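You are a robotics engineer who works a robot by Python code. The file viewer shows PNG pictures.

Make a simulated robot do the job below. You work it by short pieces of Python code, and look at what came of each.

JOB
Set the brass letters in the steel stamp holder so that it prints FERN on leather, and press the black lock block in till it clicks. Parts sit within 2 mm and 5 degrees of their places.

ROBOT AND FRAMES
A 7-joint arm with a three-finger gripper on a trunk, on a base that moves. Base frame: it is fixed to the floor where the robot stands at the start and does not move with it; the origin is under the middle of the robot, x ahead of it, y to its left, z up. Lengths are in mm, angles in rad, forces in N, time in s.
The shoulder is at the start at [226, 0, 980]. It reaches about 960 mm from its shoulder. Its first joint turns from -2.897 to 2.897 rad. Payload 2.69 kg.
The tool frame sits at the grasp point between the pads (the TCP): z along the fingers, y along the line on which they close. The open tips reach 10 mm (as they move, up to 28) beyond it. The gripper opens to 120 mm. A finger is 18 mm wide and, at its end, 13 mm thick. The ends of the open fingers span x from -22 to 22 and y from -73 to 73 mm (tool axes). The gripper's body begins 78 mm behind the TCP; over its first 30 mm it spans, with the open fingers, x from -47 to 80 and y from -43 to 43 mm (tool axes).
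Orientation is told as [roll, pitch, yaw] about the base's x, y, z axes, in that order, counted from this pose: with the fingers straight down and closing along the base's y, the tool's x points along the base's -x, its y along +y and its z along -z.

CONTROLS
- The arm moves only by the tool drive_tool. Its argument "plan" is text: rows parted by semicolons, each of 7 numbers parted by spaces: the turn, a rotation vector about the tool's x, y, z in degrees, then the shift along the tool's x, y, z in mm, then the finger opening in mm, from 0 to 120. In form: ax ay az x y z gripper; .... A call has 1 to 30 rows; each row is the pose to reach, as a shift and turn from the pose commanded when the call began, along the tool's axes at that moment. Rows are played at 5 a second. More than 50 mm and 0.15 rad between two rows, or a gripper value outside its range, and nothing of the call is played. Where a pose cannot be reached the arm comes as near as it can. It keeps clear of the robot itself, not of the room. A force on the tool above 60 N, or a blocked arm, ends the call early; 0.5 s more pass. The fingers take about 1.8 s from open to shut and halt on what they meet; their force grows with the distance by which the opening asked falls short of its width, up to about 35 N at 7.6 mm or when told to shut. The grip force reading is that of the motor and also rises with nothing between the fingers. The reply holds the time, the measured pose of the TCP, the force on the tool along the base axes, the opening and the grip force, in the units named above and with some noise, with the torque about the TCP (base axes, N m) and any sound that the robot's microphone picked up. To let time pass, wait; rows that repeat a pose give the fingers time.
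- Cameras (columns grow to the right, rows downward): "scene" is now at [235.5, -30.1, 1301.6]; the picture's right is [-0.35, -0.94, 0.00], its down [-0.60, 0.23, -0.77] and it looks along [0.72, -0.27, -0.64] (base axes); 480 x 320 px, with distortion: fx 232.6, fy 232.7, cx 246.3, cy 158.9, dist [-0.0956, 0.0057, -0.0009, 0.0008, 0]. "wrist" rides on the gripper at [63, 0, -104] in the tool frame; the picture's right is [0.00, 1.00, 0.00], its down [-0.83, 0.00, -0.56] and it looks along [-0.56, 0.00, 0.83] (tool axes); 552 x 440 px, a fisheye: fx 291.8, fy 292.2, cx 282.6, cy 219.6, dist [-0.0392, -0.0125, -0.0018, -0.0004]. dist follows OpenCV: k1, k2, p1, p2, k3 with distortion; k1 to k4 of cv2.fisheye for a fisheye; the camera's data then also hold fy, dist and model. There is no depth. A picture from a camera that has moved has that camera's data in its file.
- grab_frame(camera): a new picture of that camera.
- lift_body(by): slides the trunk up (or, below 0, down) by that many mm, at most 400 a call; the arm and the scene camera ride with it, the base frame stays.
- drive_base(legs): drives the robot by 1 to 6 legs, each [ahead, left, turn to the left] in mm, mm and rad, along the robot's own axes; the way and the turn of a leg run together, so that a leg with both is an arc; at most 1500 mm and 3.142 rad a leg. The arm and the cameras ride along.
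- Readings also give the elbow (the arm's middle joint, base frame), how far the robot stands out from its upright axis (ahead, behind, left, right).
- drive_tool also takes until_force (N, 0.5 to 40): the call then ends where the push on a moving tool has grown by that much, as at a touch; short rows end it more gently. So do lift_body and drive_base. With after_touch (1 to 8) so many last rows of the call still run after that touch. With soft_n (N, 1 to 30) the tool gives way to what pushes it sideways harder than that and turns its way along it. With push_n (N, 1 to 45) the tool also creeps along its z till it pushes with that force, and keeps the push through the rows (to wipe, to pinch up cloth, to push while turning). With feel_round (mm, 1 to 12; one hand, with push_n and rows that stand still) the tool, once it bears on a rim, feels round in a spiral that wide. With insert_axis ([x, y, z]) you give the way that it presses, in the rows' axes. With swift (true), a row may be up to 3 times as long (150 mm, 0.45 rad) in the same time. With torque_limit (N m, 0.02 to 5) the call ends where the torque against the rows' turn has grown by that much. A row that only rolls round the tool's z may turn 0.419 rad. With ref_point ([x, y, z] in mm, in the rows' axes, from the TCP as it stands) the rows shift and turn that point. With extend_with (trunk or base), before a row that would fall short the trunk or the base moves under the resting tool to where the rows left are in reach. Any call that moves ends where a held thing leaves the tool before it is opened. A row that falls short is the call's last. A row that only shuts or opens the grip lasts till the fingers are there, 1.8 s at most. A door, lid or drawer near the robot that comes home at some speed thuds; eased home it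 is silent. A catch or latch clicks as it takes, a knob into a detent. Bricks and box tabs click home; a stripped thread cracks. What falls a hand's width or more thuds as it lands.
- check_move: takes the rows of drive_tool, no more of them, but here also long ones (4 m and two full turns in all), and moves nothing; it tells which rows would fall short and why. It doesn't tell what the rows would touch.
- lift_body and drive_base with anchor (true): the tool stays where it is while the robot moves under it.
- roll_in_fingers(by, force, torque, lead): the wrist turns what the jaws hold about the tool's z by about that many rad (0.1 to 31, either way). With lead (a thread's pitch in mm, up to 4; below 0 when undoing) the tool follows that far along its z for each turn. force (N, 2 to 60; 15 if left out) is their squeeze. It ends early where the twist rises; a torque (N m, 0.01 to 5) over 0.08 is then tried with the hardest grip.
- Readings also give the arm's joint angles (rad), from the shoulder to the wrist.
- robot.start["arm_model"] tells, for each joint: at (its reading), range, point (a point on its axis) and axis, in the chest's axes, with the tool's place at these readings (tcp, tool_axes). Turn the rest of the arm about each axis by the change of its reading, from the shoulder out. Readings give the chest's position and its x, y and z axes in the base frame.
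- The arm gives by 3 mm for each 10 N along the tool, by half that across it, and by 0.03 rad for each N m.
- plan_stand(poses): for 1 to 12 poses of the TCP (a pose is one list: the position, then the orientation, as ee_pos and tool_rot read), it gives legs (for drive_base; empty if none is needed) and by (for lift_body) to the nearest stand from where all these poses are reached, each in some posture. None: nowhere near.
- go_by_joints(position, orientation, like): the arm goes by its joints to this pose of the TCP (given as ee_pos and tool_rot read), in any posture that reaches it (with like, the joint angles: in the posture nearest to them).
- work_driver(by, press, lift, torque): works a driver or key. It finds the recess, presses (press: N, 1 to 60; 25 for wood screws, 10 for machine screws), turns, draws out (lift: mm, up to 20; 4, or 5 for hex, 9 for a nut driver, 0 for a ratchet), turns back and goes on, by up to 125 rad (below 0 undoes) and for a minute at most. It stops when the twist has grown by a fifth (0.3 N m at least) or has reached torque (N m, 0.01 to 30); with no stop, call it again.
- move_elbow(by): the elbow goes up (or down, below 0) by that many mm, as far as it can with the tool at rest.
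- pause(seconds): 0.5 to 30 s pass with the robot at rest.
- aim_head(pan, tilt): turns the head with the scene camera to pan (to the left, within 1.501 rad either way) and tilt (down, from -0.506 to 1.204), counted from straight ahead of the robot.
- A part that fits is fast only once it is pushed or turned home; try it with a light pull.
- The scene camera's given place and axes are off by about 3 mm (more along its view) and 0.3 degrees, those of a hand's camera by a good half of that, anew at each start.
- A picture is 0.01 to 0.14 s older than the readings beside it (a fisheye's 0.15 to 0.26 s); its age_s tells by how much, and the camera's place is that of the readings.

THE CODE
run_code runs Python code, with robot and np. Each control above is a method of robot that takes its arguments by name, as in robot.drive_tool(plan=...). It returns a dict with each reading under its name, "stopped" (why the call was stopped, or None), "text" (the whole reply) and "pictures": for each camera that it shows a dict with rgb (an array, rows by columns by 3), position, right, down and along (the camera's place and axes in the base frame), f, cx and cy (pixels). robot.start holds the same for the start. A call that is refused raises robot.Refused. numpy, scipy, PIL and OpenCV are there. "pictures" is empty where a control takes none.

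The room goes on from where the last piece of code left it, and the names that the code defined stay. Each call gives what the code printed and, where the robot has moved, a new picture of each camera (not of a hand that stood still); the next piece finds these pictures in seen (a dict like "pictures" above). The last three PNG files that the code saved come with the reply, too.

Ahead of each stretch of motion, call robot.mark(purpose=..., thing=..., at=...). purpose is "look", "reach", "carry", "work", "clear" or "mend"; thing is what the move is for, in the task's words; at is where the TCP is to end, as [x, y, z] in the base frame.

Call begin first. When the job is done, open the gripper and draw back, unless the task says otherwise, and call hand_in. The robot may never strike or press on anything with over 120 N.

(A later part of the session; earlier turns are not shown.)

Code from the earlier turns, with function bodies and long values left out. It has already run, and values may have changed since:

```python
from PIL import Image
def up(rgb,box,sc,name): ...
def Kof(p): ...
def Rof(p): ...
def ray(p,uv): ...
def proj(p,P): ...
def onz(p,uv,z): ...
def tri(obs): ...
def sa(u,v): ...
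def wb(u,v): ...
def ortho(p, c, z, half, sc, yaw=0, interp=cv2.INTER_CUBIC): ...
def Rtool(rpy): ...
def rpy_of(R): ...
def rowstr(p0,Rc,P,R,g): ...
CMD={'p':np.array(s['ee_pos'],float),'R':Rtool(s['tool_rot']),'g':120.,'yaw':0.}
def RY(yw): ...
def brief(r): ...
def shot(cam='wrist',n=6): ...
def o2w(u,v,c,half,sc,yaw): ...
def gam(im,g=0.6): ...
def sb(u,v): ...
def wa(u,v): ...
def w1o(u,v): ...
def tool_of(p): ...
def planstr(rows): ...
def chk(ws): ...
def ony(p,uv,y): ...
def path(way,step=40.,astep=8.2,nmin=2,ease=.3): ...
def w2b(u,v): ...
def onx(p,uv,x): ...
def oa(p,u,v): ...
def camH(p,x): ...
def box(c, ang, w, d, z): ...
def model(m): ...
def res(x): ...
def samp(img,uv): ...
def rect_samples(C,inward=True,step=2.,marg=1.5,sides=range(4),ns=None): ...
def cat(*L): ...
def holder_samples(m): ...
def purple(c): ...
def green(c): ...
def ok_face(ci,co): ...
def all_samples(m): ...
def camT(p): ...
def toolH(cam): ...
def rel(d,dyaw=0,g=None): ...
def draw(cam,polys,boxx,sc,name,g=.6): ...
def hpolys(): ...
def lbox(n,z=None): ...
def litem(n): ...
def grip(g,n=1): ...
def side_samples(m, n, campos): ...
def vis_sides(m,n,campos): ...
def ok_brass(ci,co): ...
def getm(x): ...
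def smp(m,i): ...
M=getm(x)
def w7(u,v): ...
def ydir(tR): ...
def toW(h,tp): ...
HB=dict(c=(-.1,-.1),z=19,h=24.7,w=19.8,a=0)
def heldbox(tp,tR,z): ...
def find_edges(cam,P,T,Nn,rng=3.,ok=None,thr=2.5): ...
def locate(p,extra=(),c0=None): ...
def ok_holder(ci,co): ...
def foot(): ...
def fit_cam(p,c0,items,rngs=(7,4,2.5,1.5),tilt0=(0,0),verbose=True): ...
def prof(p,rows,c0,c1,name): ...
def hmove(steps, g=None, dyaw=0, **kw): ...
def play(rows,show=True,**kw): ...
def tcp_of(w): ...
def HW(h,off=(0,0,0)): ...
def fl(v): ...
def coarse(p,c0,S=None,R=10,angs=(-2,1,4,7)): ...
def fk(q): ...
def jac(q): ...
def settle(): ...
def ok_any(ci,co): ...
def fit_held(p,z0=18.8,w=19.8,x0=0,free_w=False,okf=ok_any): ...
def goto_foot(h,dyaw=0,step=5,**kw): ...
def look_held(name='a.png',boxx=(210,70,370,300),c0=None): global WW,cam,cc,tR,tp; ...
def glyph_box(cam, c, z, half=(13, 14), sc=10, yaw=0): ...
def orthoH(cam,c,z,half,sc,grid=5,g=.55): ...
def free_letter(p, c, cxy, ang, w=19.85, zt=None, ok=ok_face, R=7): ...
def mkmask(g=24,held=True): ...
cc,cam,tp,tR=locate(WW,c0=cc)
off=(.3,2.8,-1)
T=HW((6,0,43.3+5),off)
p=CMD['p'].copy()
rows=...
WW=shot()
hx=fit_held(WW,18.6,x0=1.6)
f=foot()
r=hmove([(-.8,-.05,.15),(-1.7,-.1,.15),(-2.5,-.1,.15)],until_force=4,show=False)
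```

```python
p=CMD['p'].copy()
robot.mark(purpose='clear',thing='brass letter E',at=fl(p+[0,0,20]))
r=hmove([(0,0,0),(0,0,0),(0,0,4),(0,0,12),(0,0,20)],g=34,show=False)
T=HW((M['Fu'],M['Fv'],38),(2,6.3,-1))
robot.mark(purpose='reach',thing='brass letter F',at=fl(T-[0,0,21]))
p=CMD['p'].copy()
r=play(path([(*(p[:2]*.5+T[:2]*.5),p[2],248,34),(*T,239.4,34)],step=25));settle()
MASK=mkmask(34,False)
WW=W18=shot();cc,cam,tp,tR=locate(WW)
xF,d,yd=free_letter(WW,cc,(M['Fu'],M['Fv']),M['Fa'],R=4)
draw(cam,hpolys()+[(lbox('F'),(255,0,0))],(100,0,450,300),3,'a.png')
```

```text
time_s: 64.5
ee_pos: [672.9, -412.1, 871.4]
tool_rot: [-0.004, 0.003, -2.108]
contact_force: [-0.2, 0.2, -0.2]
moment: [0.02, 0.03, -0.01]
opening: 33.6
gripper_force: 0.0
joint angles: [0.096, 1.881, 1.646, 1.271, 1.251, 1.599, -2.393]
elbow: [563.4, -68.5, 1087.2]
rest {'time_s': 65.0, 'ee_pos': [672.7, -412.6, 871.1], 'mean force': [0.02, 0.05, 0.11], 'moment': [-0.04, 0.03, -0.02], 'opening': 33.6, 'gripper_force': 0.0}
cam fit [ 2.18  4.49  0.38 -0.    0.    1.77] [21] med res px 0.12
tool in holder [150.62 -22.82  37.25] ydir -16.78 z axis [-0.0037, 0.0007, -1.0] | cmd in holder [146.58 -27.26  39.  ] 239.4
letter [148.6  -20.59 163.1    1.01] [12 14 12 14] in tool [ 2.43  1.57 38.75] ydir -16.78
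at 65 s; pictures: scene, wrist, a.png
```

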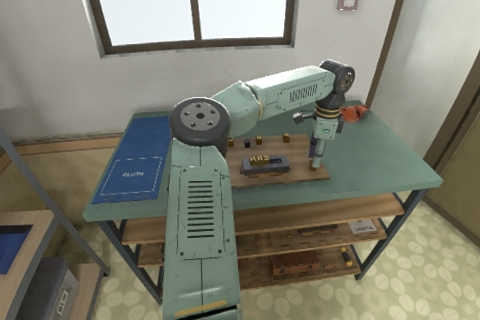

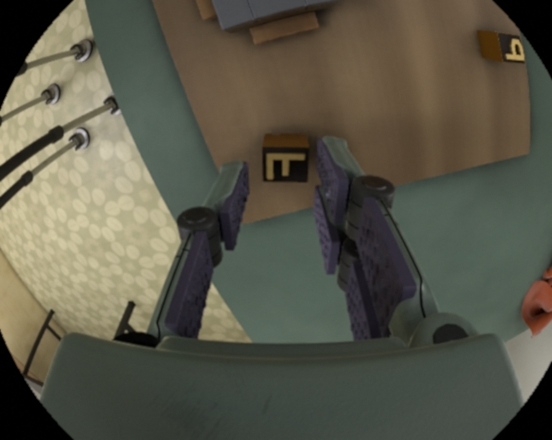

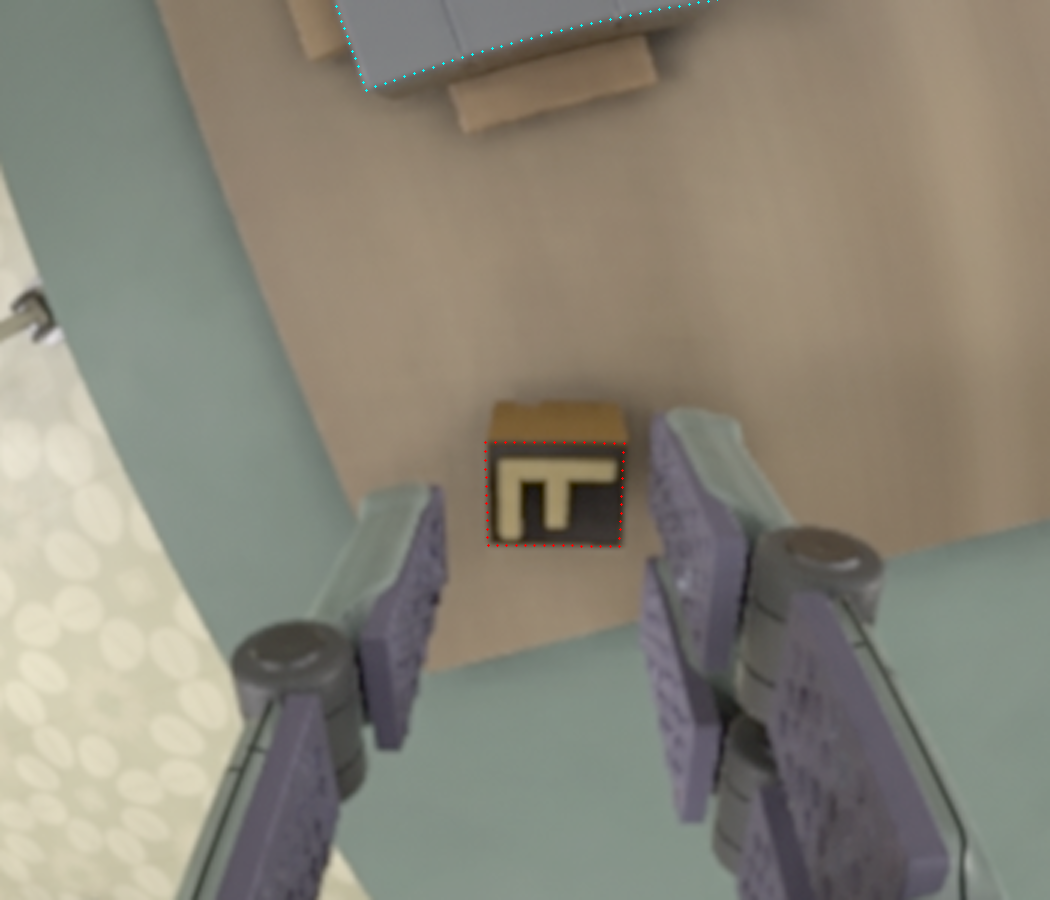

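```python
r=play(path([rel((d[0]*.85,d[1]*.85,7),0),rel((d[0]*.85,d[1]*.85,d[2]-18.4),0)],step=5),until_force=5,show=False);print(r['stopped']);settle()
WW=W19=shot();xF,d,yd=free_letter(WW,cc,xF[:2],xF[2],R=3)
if r['stopped'] is None and abs(d[0])<2 and abs(d[1])<1.5 and abs(d[2]-18.5)<1.5:
    r=grip(18.,2)
```

```text
None
rest {'time_s': 67.0, 'ee_pos': [675.1, -409.4, 850.1], 'mean force': [0.04, 0.14, 0.06], 'moment': [-0.03, 0.0, -0.03], 'opening': 33.6, 'gripper_force': 0.1}
letter [151.28 -19.72 162.61   1.03] [12 14 12 13] in tool [-1.73 -0.06 19.94] ydir -16.85
time_s: 68.2
ee_pos: [675.2, -409.5, 850.2]
tool_rot: [-0.002, 0.003, -2.108]
contact_force: [-0.3, 0.1, 0.5]
mean force: [0.26, -0.25, -0.21]
moment: [0.0, 0.0, 0.01]
opening: 23.8
gripper_force: 20.6
joint angles: [0.089, 1.857, 1.665, 1.288, 1.271, 1.567, -2.396]
elbow: [568.8, -68.3, 1078.5]
at 68 s; pictures: scene, wrist, a.png
```

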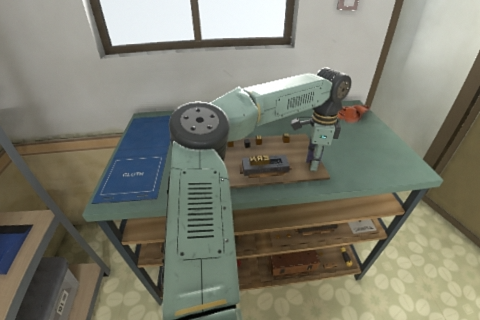

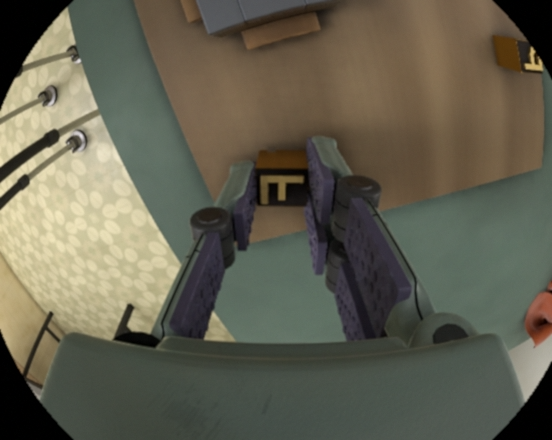

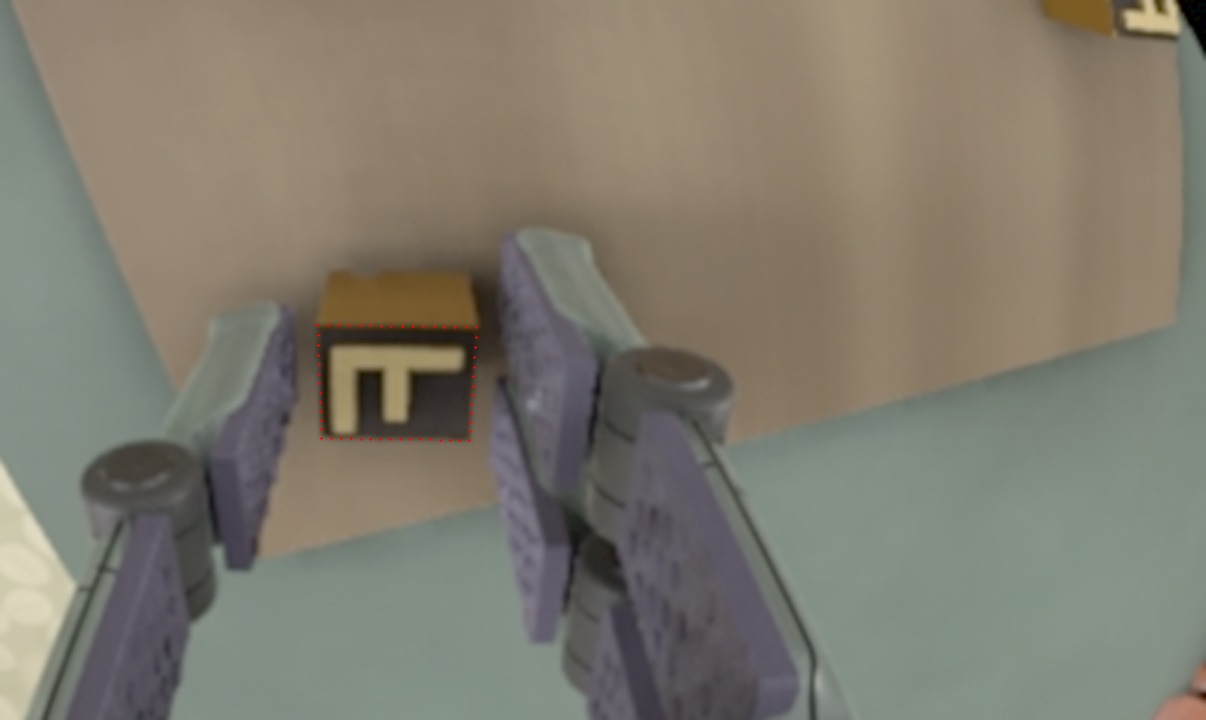

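```python
off=(4.0,3.2,-1.3)
T=HW((26.5,0,43+6),off);p=CMD['p'].copy()
robot.mark(purpose='carry',thing='brass letter F',at=fl(HW((21.2,0,33.5),off)))
rows=path([(p[0],p[1],p[2]+22,232,18),(*(p[:2]*.65+T[:2]*.35),T[2]+15,170,18),(*(p[:2]*.05+T[:2]*.95),T[2]+14,82,18),(*T,76.3,18)],step=22)
r=play(rows);settle()
MASK=mkmask()
WW=shot();hx=fit_held(WW,18.2,x0=-.8)
HB.update(c=tuple(hx[:2]),a=hx[2],z=hx[3],w=19.9)
look_held();W20=WW;c20=cc
for n,u in (('N',-41),('R',-20.3),('E',0)): print(n,glyph_box(cam,(u,0),17,(10,13)))
```

```text
time_s: 73.5
ee_pos: [725.4, -295.8, 882.3]
tool_rot: [0.001, 0.001, 1.336]
contact_force: [0.6, 0.1, -0.8]
moment: [-0.03, -0.03, 0.02]
opening: 23.8
gripper_force: 20.7
joint angles: [-0.18, 1.752, 1.422, 1.4, 1.414, 1.745, 0.559]
elbow: [580.4, 29.7, 1048.1]
rest {'time_s': 74.0, 'ee_pos': [725.3, -296.2, 882.4], 'mean force': [-0.18, 0.09, -1.14], 'moment': [-0.01, 0.01, 0.01], 'opening': 23.8, 'gripper_force': 21.1}
held fit x,y,ang,z,w [-0.51 -0.11  1.11 17.85 19.9 ] [ 8 14  9 14]
cam fit [ 1.6   1.64 -1.59  0.01 -0.02  0.8 ] [92] med res px 0.18
tool in holder [26.65  0.14 48.93] ydir 179.88 z axis [0.0013, -0.0031, -1.0] | cmd in holder [22.5 -3.2 50.3] 76.3
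foot [26.19  0.12  6.37] angle 178.77
N {'mid': array([-41.2 ,   0.85]), 'size': array([15.4, 19.3]), 'sd': array([51.18, 52.38])}
R {'mid': array([-19.95,   0.5 ]), 'size': array([14.3, 19.4]), 'sd': array([44.48, 55.29])}
E {'mid': array([0.05, 0.6 ]), 'size': array([15.1, 19.8]), 'sd': array([44.11, 64.93])}
at 74 s; pictures: scene, wrist, a.png
```

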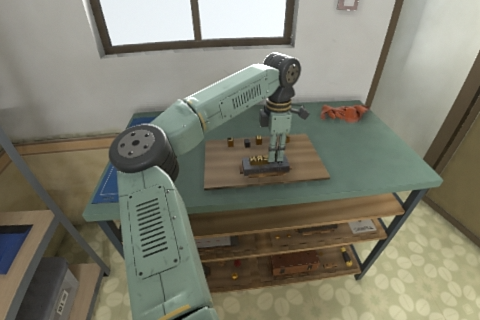

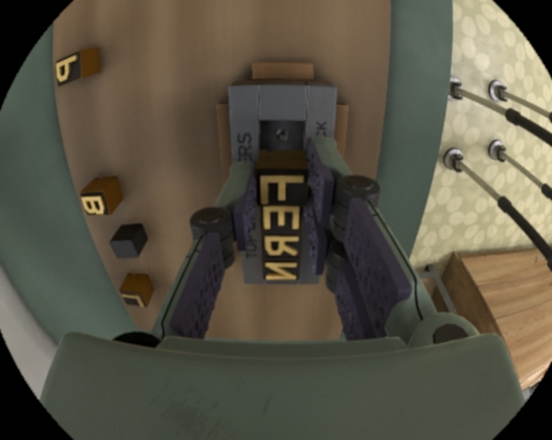

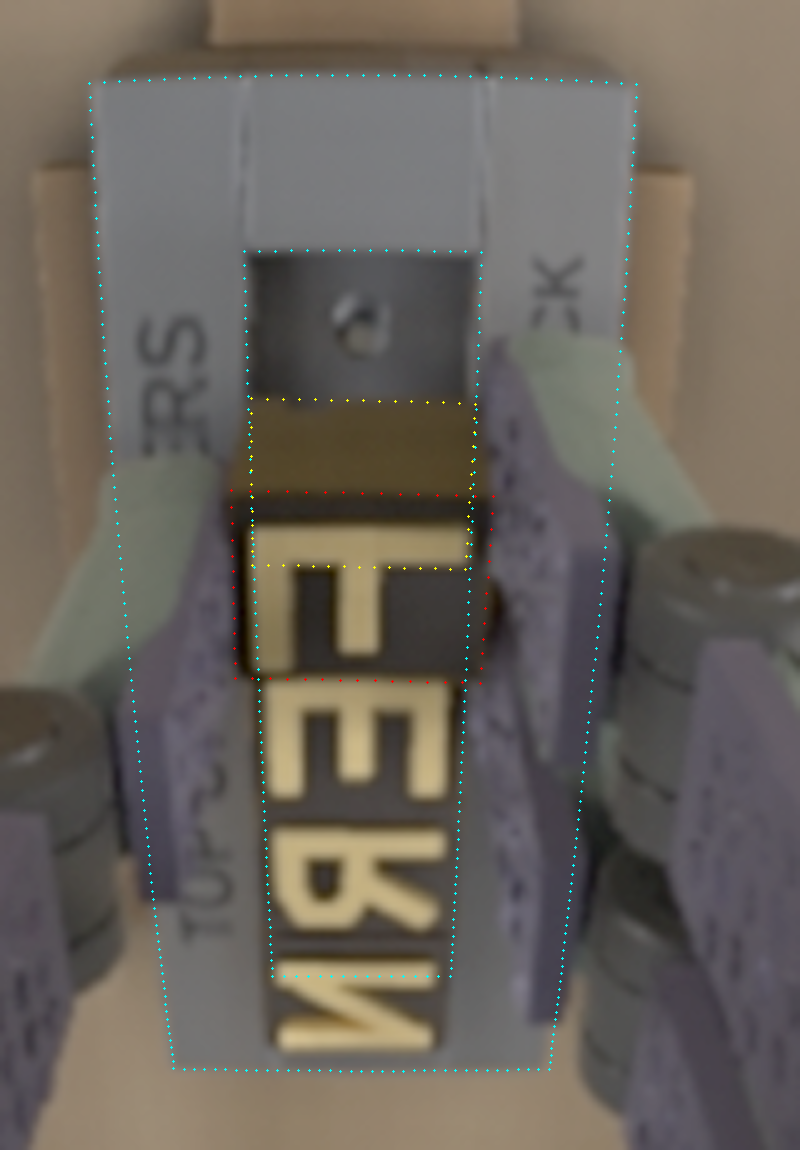

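```python
HB['a']=.4
r=goto_foot((22.6,.2,2),.4,until_force=4,show=False);print(r['stopped']);settle()
look_held(c0=cc)
f=foot()
if r['stopped'] is None and abs(f[1]-.2)<1 and 21.2<f[0]<24.5:
    dv=(.2-f[1])*.7
    r=hmove([(0,dv,z) for z in (-.6,-2,-3.5,-5.5,-7.5,-9,-10.5,-12,-13.2,-14.4,-15.4)],until_force=5)
    settle();look_held(c0=cc)
    for n,u in (('N',-41),('R',-20.3),('E',0),('F',22)): print(n,glyph_box(cam,(u,0),17,(10,13)))
```

```text
None
rest {'time_s': 75.4, 'ee_pos': [725.7, -291.5, 879.1], 'mean force': [-0.52, -0.01, -0.25], 'moment': [0.04, -0.02, -0.02], 'opening': 23.8, 'gripper_force': 21.0}
cam fit [ 1.81  2.56 -0.23 -0.   -0.02  0.96] [93] med res px 0.19
tool in holder [22.82  0.34 45.36] ydir -179.93 z axis [0.0017, -0.003, -1.0] | cmd in holder [18.91 -3.12 45.93] 76.7
foot [22.38  0.32  2.81] angle -180.33
time_s: 78.2
ee_pos: [724.8, -291.9, 866.4]
tool_rot: [0.0, 0.001, 1.334]
contact_force: [0.9, 0.1, 0.2]
moment: [-0.02, -0.05, 0.0]
opening: 23.8
gripper_force: 20.8
joint angles: [-0.194, 1.731, 1.438, 1.422, 1.428, 1.723, 0.557]
elbow: [582.0, 33.2, 1042.6]
stopped in row 11: the force on the tool changed by as much as was asked; the commanded pose now lies on the row's line, as far along as the tool got
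rest {'time_s': 78.7, 'ee_pos': [724.8, -291.9, 866.4], 'mean force': [-0.26, -0.32, 0.14], 'moment': [0.01, -0.03, 0.03], 'opening': 23.8, 'gripper_force': 20.8}
cam fit [ 2.59  3.06 -0.17  0.01 -0.01  0.84] [84] med res px 0.21
tool in holder [23.34  0.17 32.66] ydir 179.92 z axis [0.0026, -0.0042, -1.0] | cmd in holder [18.91 -3.21 33.35] 76.7
foot [22.94  0.1  -9.89] angle 179.52
N {'mid': array([-41.05,   0.8 ]), 'size': array([15.3, 19.2]), 'sd': array([51.46, 51.7 ])}
R {'mid': array([-19.85,   0.6 ]), 'size': array([14.5, 19.2]), 'sd': array([45.32, 55.02])}
E {'mid': array([0.2 , 0.65]), 'size': array([14.8, 19.7]), 'sd': array([43.71, 64.69])}
F {'mid': array([23.05,  0.35]), 'size': array([14.5, 19.3]), 'sd': array([41.17, 53.91])}
at 79 s; pictures: scene, wrist, a.png
```

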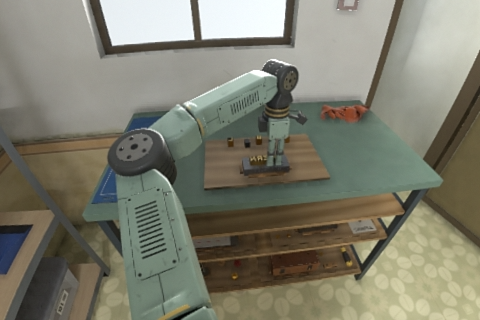

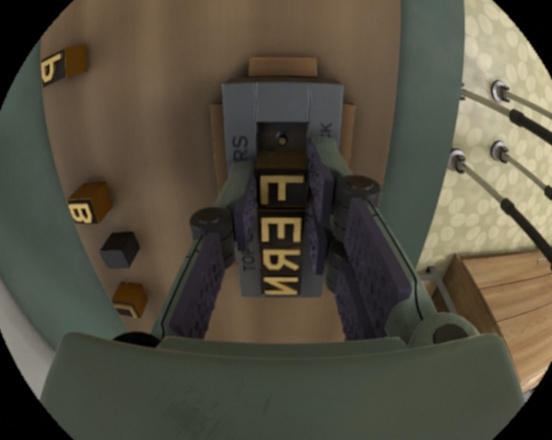

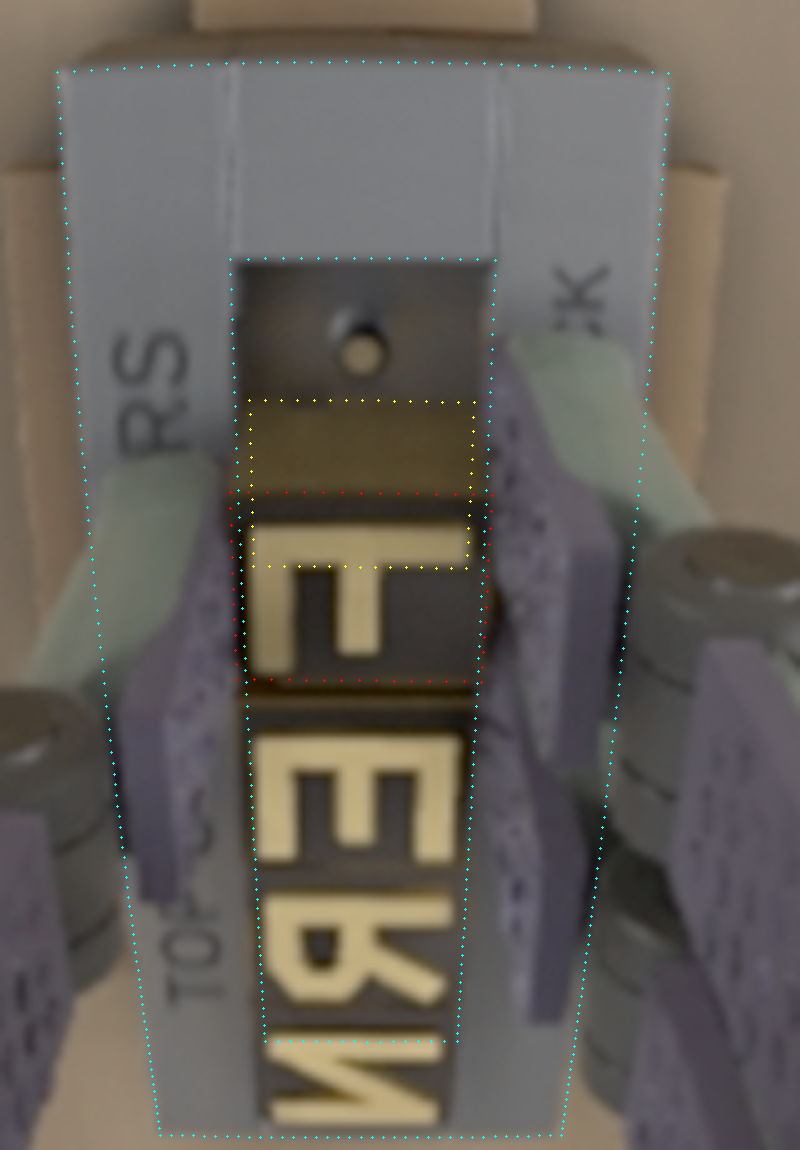

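```python
r=hmove([(-.9,0,.15),(-1.9,0,.15),(-2.8,0,.15)],until_force=4,show=False);brief(r)
settle();look_held(c0=cc)
for n,u in (('N',-41),('R',-20.3),('E',0),('F',20.3)): print(n,glyph_box(cam,(u,0),17,(10,13)))
Image.fromarray(orthoH(cam,(0,0),15.2,(60,20),11)).save('b.png')
```

```text
{'time_s': 79.5, 'ee_pos': [726.3, -289.9, 866.3], 'tool_rot': [0.001, 0.003, 1.334], 'contact_force': [-0.3, -0.9, 0.0], 'moment': [-0.01, -0.04, -0.01], 'opening': 23.8, 'gripper_force': 20.4, 'stopped': None}
rest {'time_s': 80.0, 'ee_pos': [726.3, -289.9, 866.3], 'mean force': [-0.45, -0.56, -0.34], 'moment': [-0.05, -0.02, -0.02], 'opening': 23.8, 'gripper_force': 20.6}
cam fit [ 3.03  1.29 -0.73  0.   -0.06  0.9 ] [87] med res px 0.18
tool in holder [21.08 -0.23 32.7 ] ydir 179.90 z axis [0.0028, -0.0019, -1.0] | cmd in holder [16.11 -3.21 33.5 ] 76.7
foot [20.68 -0.2  -9.86] angle 179.50
N {'mid': array([-40.95,   0.75]), 'size': array([15.3, 19.3]), 'sd': array([51.77, 52.12])}
R {'mid': array([-19.95,   0.5 ]), 'size': array([14.3, 19.2]), 'sd': array([44.79, 54.76])}
E {'mid': array([0.05, 0.6 ]), 'size': array([15.1, 19.8]), 'sd': array([43.93, 64.97])}
F {'mid': array([20.8 ,  0.05]), 'size': array([14.6, 19.3]), 'sd': array([41.08, 53.84])}
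at 80 s; pictures: scene, wrist, a.png, b.png
```

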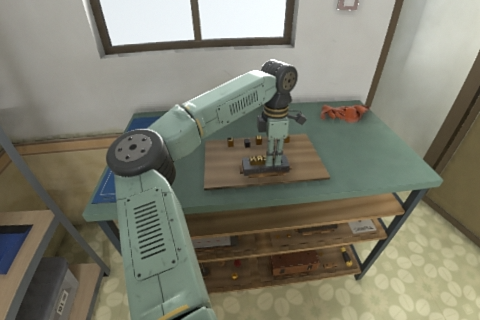

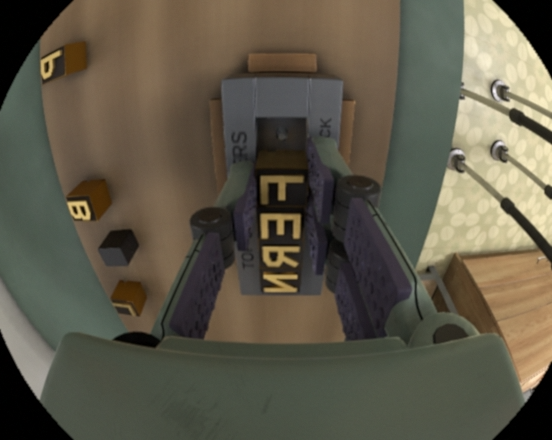

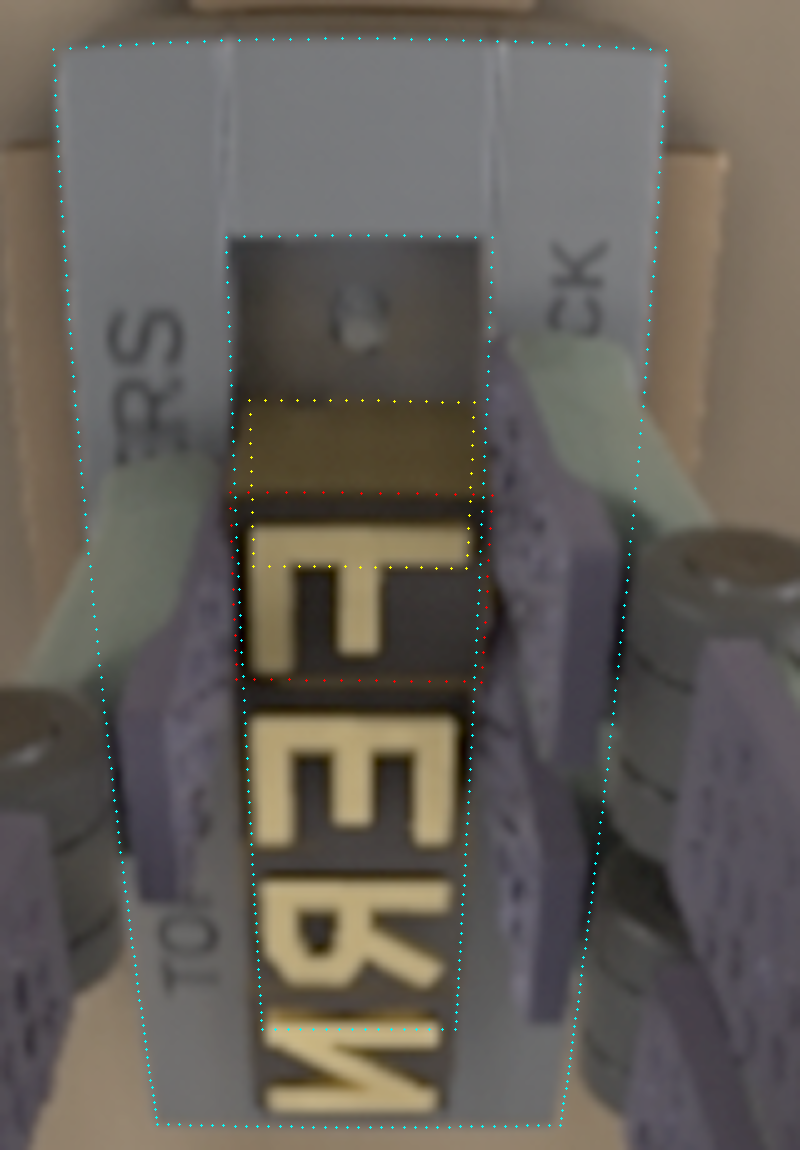

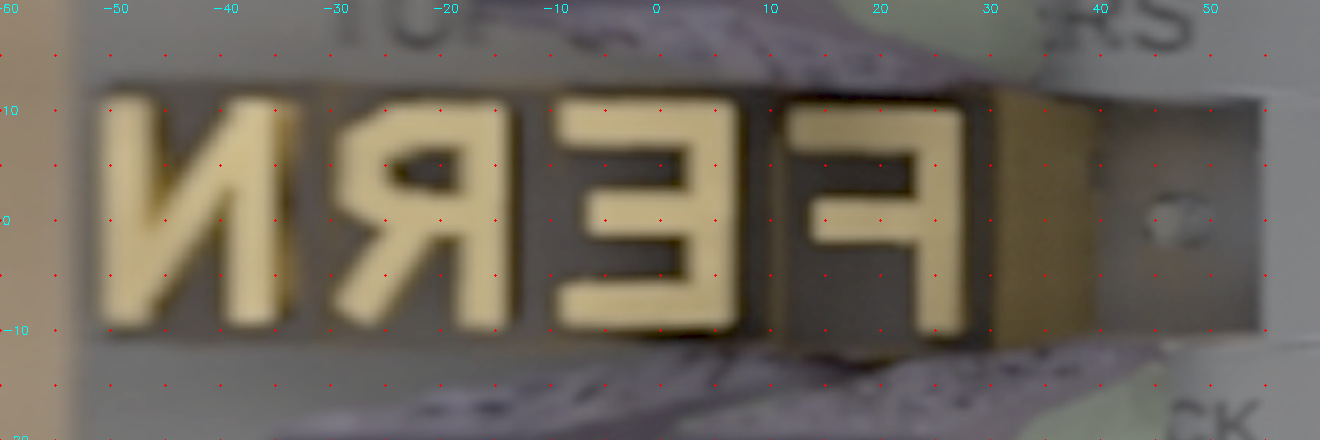

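```python
p=CMD['p'].copy()
robot.mark(purpose='clear',thing='brass letter F',at=fl(p+[0,0,20]))
r=hmove([(0,0,0),(0,0,0),(0,0,4),(0,0,12),(0,0,21)],g=34,show=False)
M.update(Ku=-42.9,Kv=123.8,Ka=5.)
T=HW((M['Ku'],M['Kv'],37),(4,2,-1.3))
robot.mark(purpose='reach',thing='black lock block',at=fl(T-[0,0,21]))
p=CMD['p'].copy()
r=play(path([(*(p[:2]*.5+T[:2]*.5),p[2],79,34),(*T,81.4,34)],step=25));settle()
MASK=mkmask(34,False)
WW=W21=shot();cc,cam,tp,tR=locate(WW);c21=cc
Kb=lambda z: box((M['Ku'],M['Kv']),M['Ka'],16.5,24,z)
print(tR.T@(Kb(-2.5).mean(0)-tp))
draw(cam,hpolys()+[(Kb(-2.5),(255,0,0)),(Kb(M['zb']),(255,255,0))],(220,30,552,300),4,'a.png')
Image.fromarray(orthoH(cam,(-43,124),-2.5,22,16)).save('b.png')
```

```text
time_s: 83.4
ee_pos: [859.4, -255.4, 870.0]
tool_rot: [0.005, 0.002, 1.421]
contact_force: [-0.1, -0.4, 0.2]
moment: [0.01, -0.01, 0.01]
opening: 33.8
gripper_force: 0.0
joint angles: [0.009, 1.744, 1.51, 0.737, 1.497, 1.742, 0.963]
elbow: [583.5, -39.9, 1042.7]
rest {'time_s': 83.9, 'ee_pos': [859.4, -255.4, 870.3], 'mean force': [0.08, -0.22, -0.08], 'moment': [0.03, 0.02, -0.02], 'opening': 33.8, 'gripper_force': 0.0}
cam fit [ 0.31  3.9  -0.81  0.01  0.02  1.09] [108] med res px 0.18
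tool in holder [-44.68 125.36  37.4 ] ydir -175.09 z axis [-0.003, -0.0034, -1.0] | cmd in holder [-46.9 121.8  38.3] 81.4
[ 1.77  1.58 39.9 ]
at 84 s; pictures: scene, wrist, a.png, b.png
```

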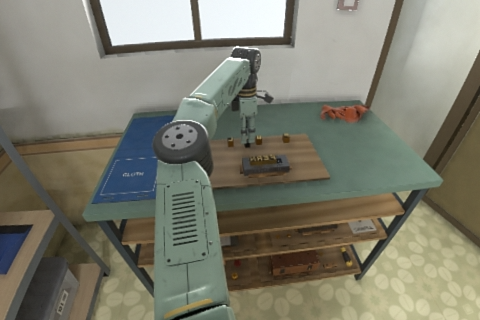

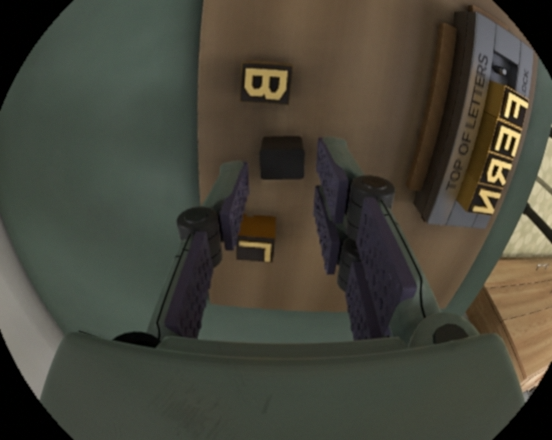

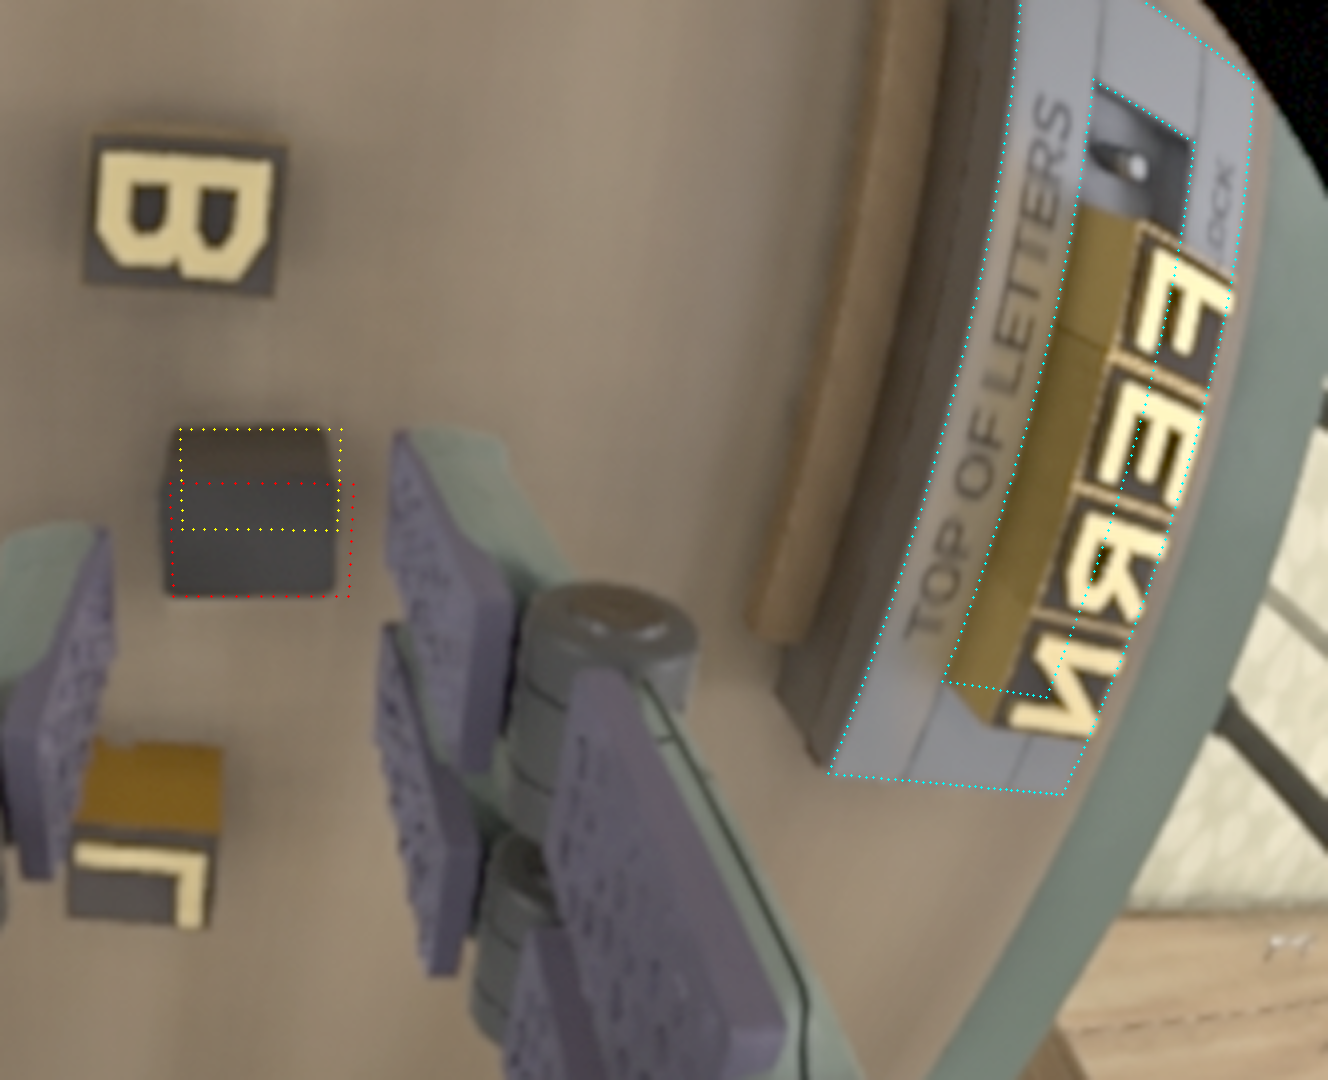

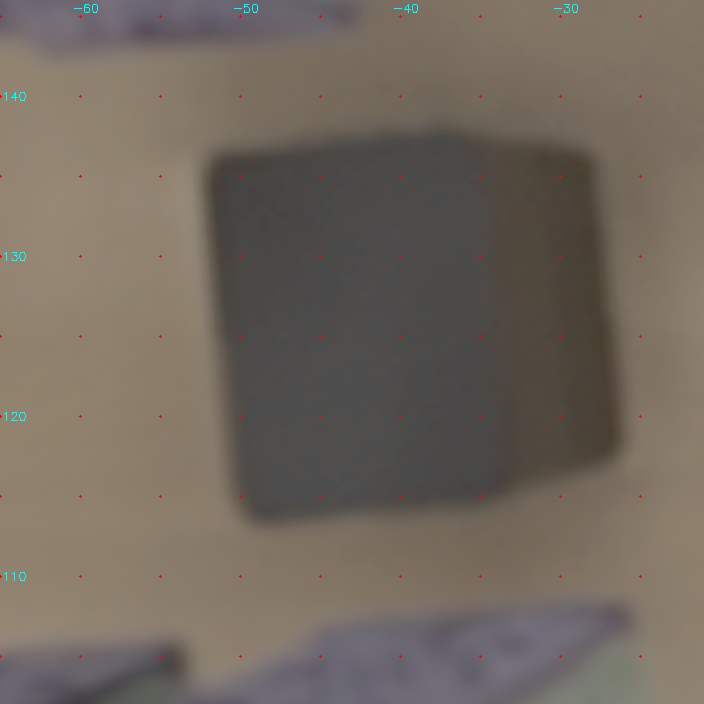

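```python
M.update(Ku=-43.35,Kv=125.7,Ka=5.);Kb=lambda z: box((M['Ku'],M['Kv']),M['Ka'],17.3,23.2,z)
d=tR.T@(Kb(-4.3).mean(0)-tp);print(d)
r=play(path([rel((d[0],d[1],7),0),rel((d[0],d[1],d[2]-19.5),0)],step=5),until_force=5,show=False);print(r['stopped']);settle()
WW=W22=shot();cc,cam,tp,tR=locate(WW,c0=cc);c22=cc
print(tR.T@(Kb(-4.3).mean(0)-tp))
draw(cam,[(Kb(-4.3),(255,0,0)),(Kb(M['zb']),(255,255,0))],(220,110,350,240),8,'a.png')
```

```text
[ 1.49 -0.36 41.7 ]
None
rest {'time_s': 86.1, 'ee_pos': [862.9, -257.8, 849.3], 'mean force': [0.06, 0.01, -0.12], 'moment': [0.03, -0.01, 0.03], 'opening': 33.8, 'gripper_force': 0.0}
cam fit [-0.15  4.11 -0.52  0.05  0.01  0.89] [78] med res px 0.19
tool in holder [-43.63 127.39  14.88] ydir -175.07 z axis [-0.0014, -0.0024, -1.0] | cmd in holder [-45.44 122.27  16.1 ] 81.4
[ 0.16  1.67 19.19]
at 86 s; pictures: scene, wrist, a.png
```

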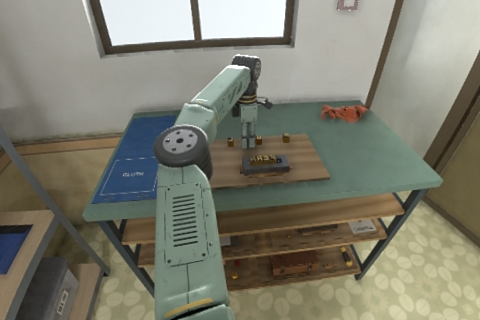

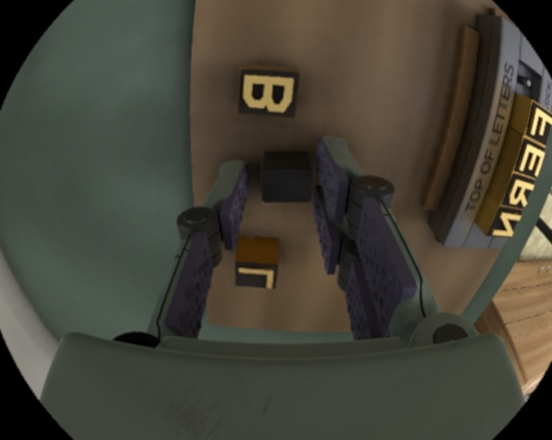

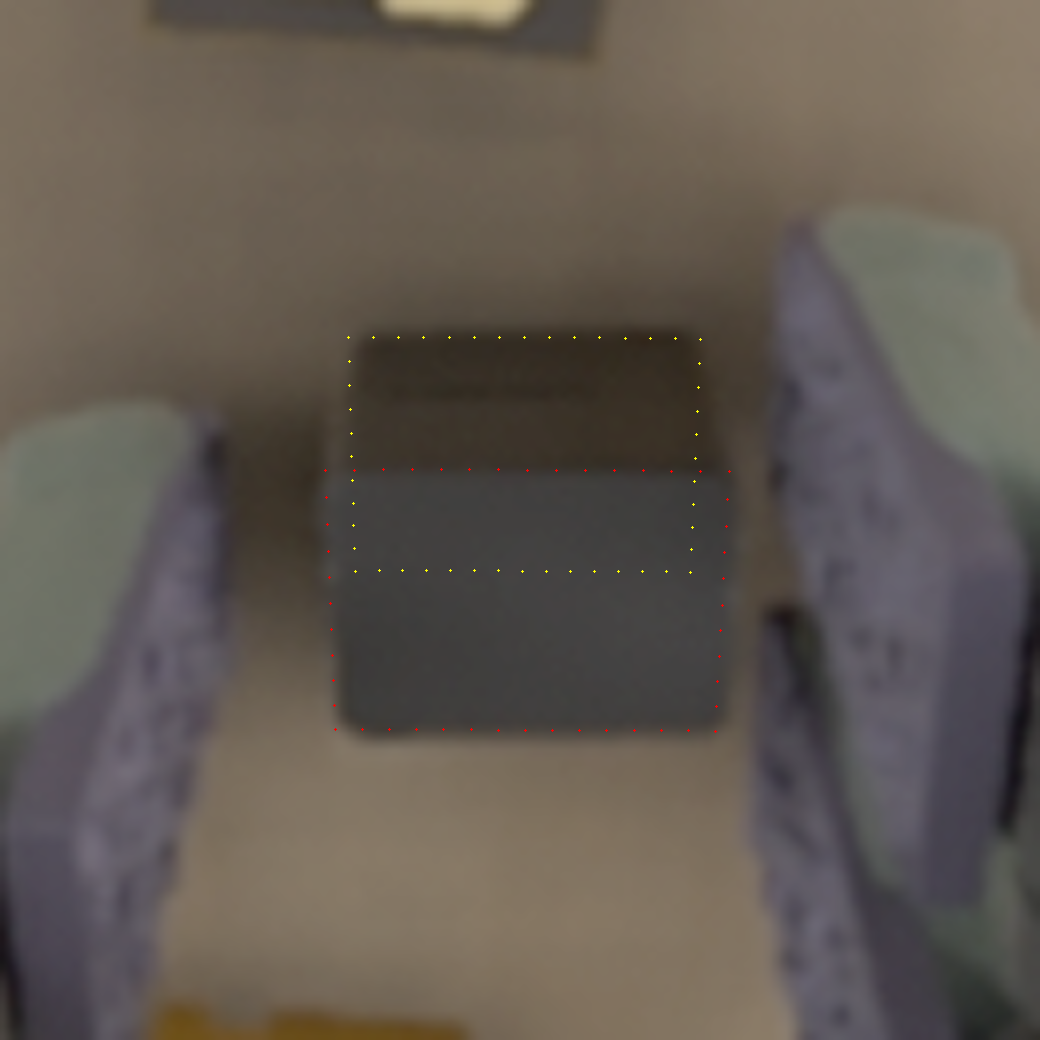

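```python
t=rel((0,1.2,0))
r=play([(np.array(t[:3]),CMD['R'],29),(np.array(t[:3]),CMD['R'],12.5),(np.array(t[:3]),CMD['R'],12.5)])
WW=W23=shot(n=10)
up(gam(WW['rgb'],.5),(240,125,325,215),12,'a.png')
```

```text
time_s: 87.2
ee_pos: [860.1, -256.8, 849.2]
tool_rot: [-0.002, -0.002, 1.422]
contact_force: [0.0, -0.6, -0.3]
mean force: [0.05, 0.16, 0.18]
moment: [0.01, -0.04, 0.03]
opening: 23.7
gripper_force: 35.1
joint angles: [-0.009, 1.714, 1.52, 0.778, 1.506, 1.709, 0.942]
elbow: [581.8, -31.7, 1031.0]
at 87 s; pictures: scene, wrist, a.png
```

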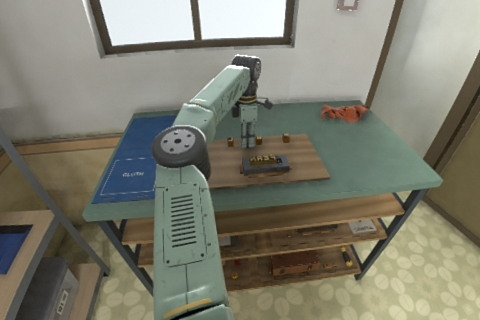

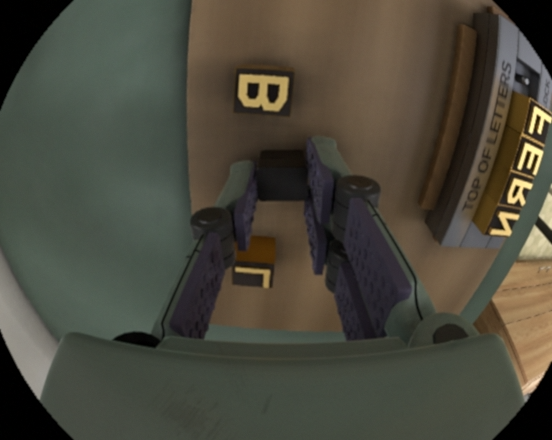

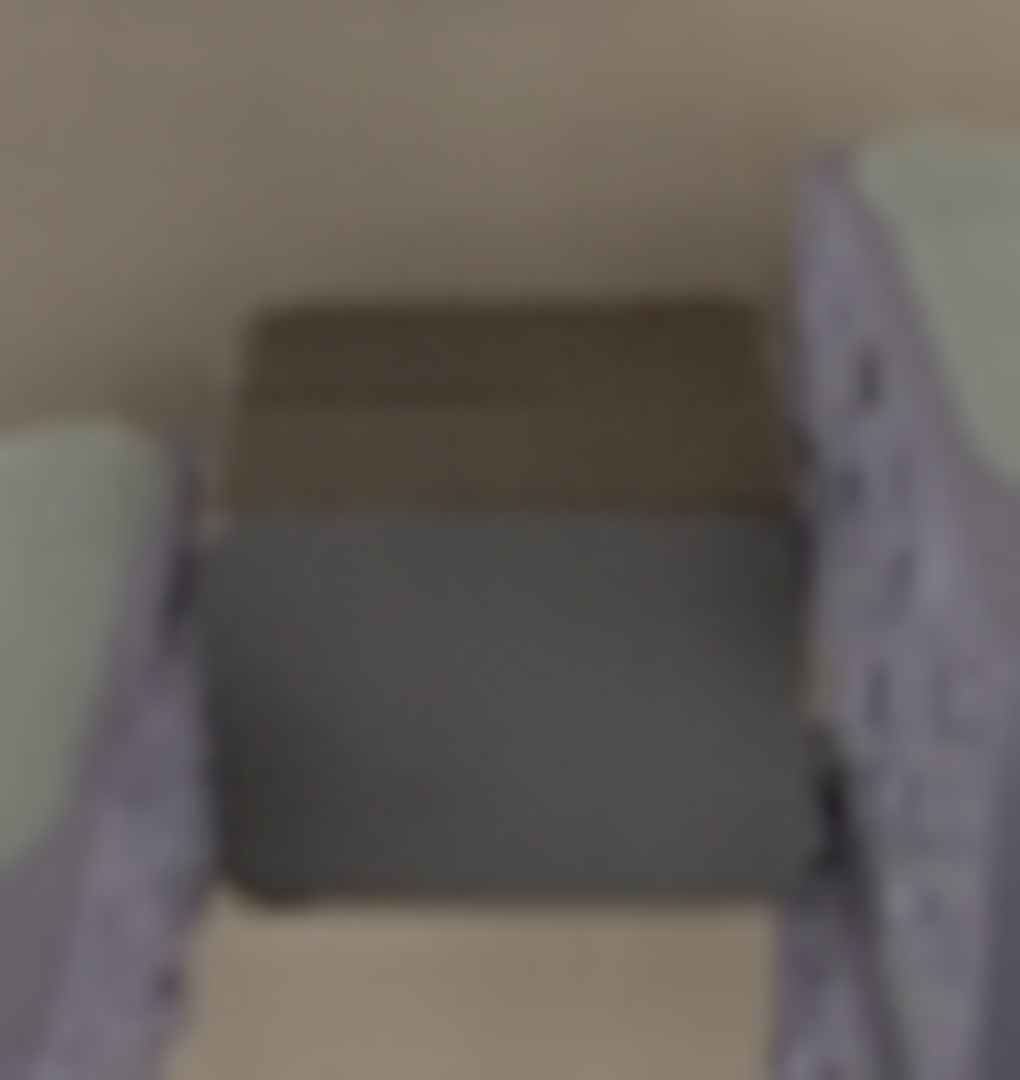

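```python
def w23(u,v): return np.array([240+(u+.5)/12-.5,125+(v+.5)/12-.5])
ct=camT(W23)
print(onz(ct,[w23(510,508),w23(510,907),w23(207,650),w23(812,690)],19.2),onz(ct,[w23(250,303),w23(762,300)],41.2))
q=onz(ct,[w23(510,508),w23(510,907)],19.2)
HB.update(c=(q[:,0].mean(),-.1),a=0,z=19.2,w=17.9,h=22)
off=(4.4,3.4,-1.3)
T=HW((42.5,-.9,41.2+6.5),off);p=CMD['p'].copy()
robot.mark(purpose='carry',thing='black lock block',at=fl(HW((40.5,0,41),off)))
rows=path([(p[0],p[1],p[2]+30,81.4,12.5),(*(p[:2]*.6+T[:2]*.4),T[2]+18,79,12.5),(*(p[:2]*.03+T[:2]*.97),T[2]+17,76.6,12.5),(*T,76.6,12.5)],step=22)
r=play(rows);settle()
MASK=mkmask()
look_held();W24=WW;c24=cc
for n,u in (('N',-41),('R',-20.3),('E',0),('F',20.3)): print(n,glyph_box(cam,(u,0),17,(10,13)))
```

```text
[[  9.48   0.08  19.2 ]
 [ -8.14   0.15  19.2 ]
 [  3.43 -11.73  19.2 ]
 [  1.8   11.98  19.2 ]] [[  9.88 -11.41  41.2 ]
 [ 10.12  11.06  41.2 ]]
time_s: 89.9
ee_pos: [720.1, -311.8, 882.9]
tool_rot: [0.0, 0.002, 1.337]
contact_force: [0.3, -0.8, 0.3]
moment: [0.02, -0.04, 0.0]
opening: 23.7
gripper_force: 34.9
joint angles: [-0.145, 1.766, 1.44, 1.384, 1.4, 1.731, 0.539]
elbow: [578.3, 16.4, 1050.6]
rest {'time_s': 90.4, 'ee_pos': [720.5, -311.6, 882.7], 'mean force': [0.09, -0.3, 0.17], 'moment': [0.01, -0.01, 0.0], 'opening': 23.7, 'gripper_force': 34.8}
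cam fit [ 3.13  2.35 -0.95 -0.01  0.02  1.14] [60] med res px 0.14
tool in holder [43.15 -0.88 49.15] ydir -179.74 z axis [0.0015, -0.0045, -1.0] | cmd in holder [38.1 -4.3 49. ] 76.6
foot [43.88 -0.96  7.95] angle -179.74
N {'mid': array([-41.35,   0.7 ]), 'size': array([15.3, 19.2]), 'sd': array([50.97, 51.41])}
R {'mid': array([-20.75,   0.6 ]), 'size': array([14.5, 19.2]), 'sd': array([44.7 , 54.83])}
E {'mid': array([-0.35,  0.4 ]), 'size': array([14.9, 19.8]), 'sd': array([42.99, 65.09])}
F {'mid': array([20. ,  0.4]), 'size': array([14.6, 19. ]), 'sd': array([42.39, 51.71])}
at 90 s; pictures: scene, wrist, a.png
```

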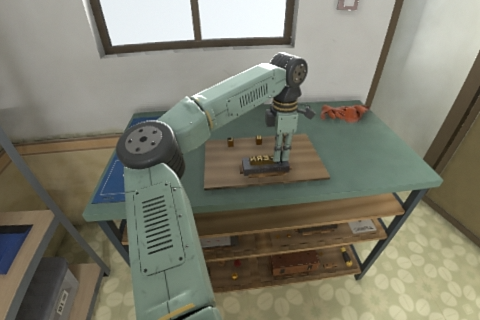

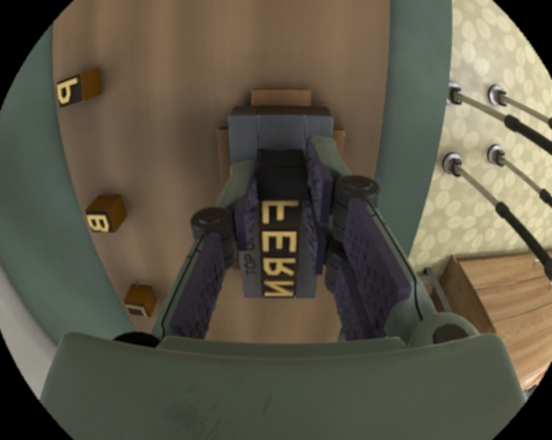

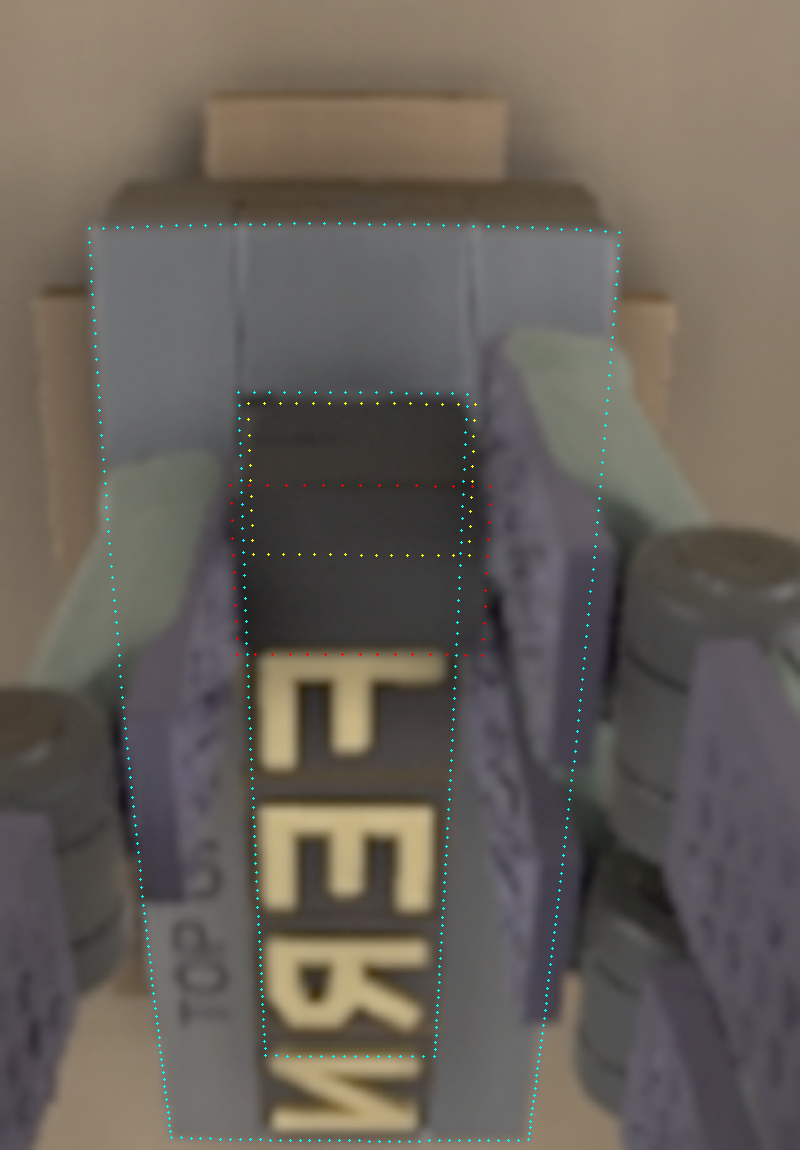

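```python
r=goto_foot((41.0,-.35,1.6),-.1,step=3,until_force=4,show=False);print(r['stopped']);settle()
look_held(c0=cc,boxx=(210,80,370,310))
for n,u in (('N',-41),('R',-20.3),('E',0),('F',20.3)): print(n,glyph_box(cam,(u,0),17,(10,13)))
up(gam(WW['rgb'],.45),(240,125,325,215),12,'b.png')
```

```text
stopped in row 3: the force on the tool changed by as much as was asked; the commanded pose now lies on the row's line, as far along as the tool got
rest {'time_s': 92.2, 'ee_pos': [720.4, -309.7, 879.6], 'mean force': [0.42, -0.06, 0.49], 'moment': [0.01, -0.03, -0.01], 'opening': 23.7, 'gripper_force': 35.1}
cam fit [ 3.93  1.22 -0.71 -0.   -0.01  1.19] [59] med res px 0.32
tool in holder [40.69 -0.53 45.74] ydir -179.69 z axis [0.0008, -0.0025, -1.0] | cmd in holder [36.94 -4.05 46.45] 76.53
foot [41.39 -0.53  4.54] angle -179.69
N {'mid': array([-41.05,   0.7 ]), 'size': array([15.9, 19. ]), 'sd': array([53.13, 51.23])}
R {'mid': array([-20.35,   0.45]), 'size': array([14.3, 19.1]), 'sd': array([44.38, 54.37])}
E {'mid': array([-0.3 ,  0.45]), 'size': array([14.8, 19.5]), 'sd': array([42.95, 64.75])}
F {'mid': array([19.7,  0.3]), 'size': array([14.2, 19. ]), 'sd': array([41.7, 50.8])}
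at 92 s; pictures: scene, wrist, a.png, b.png
```

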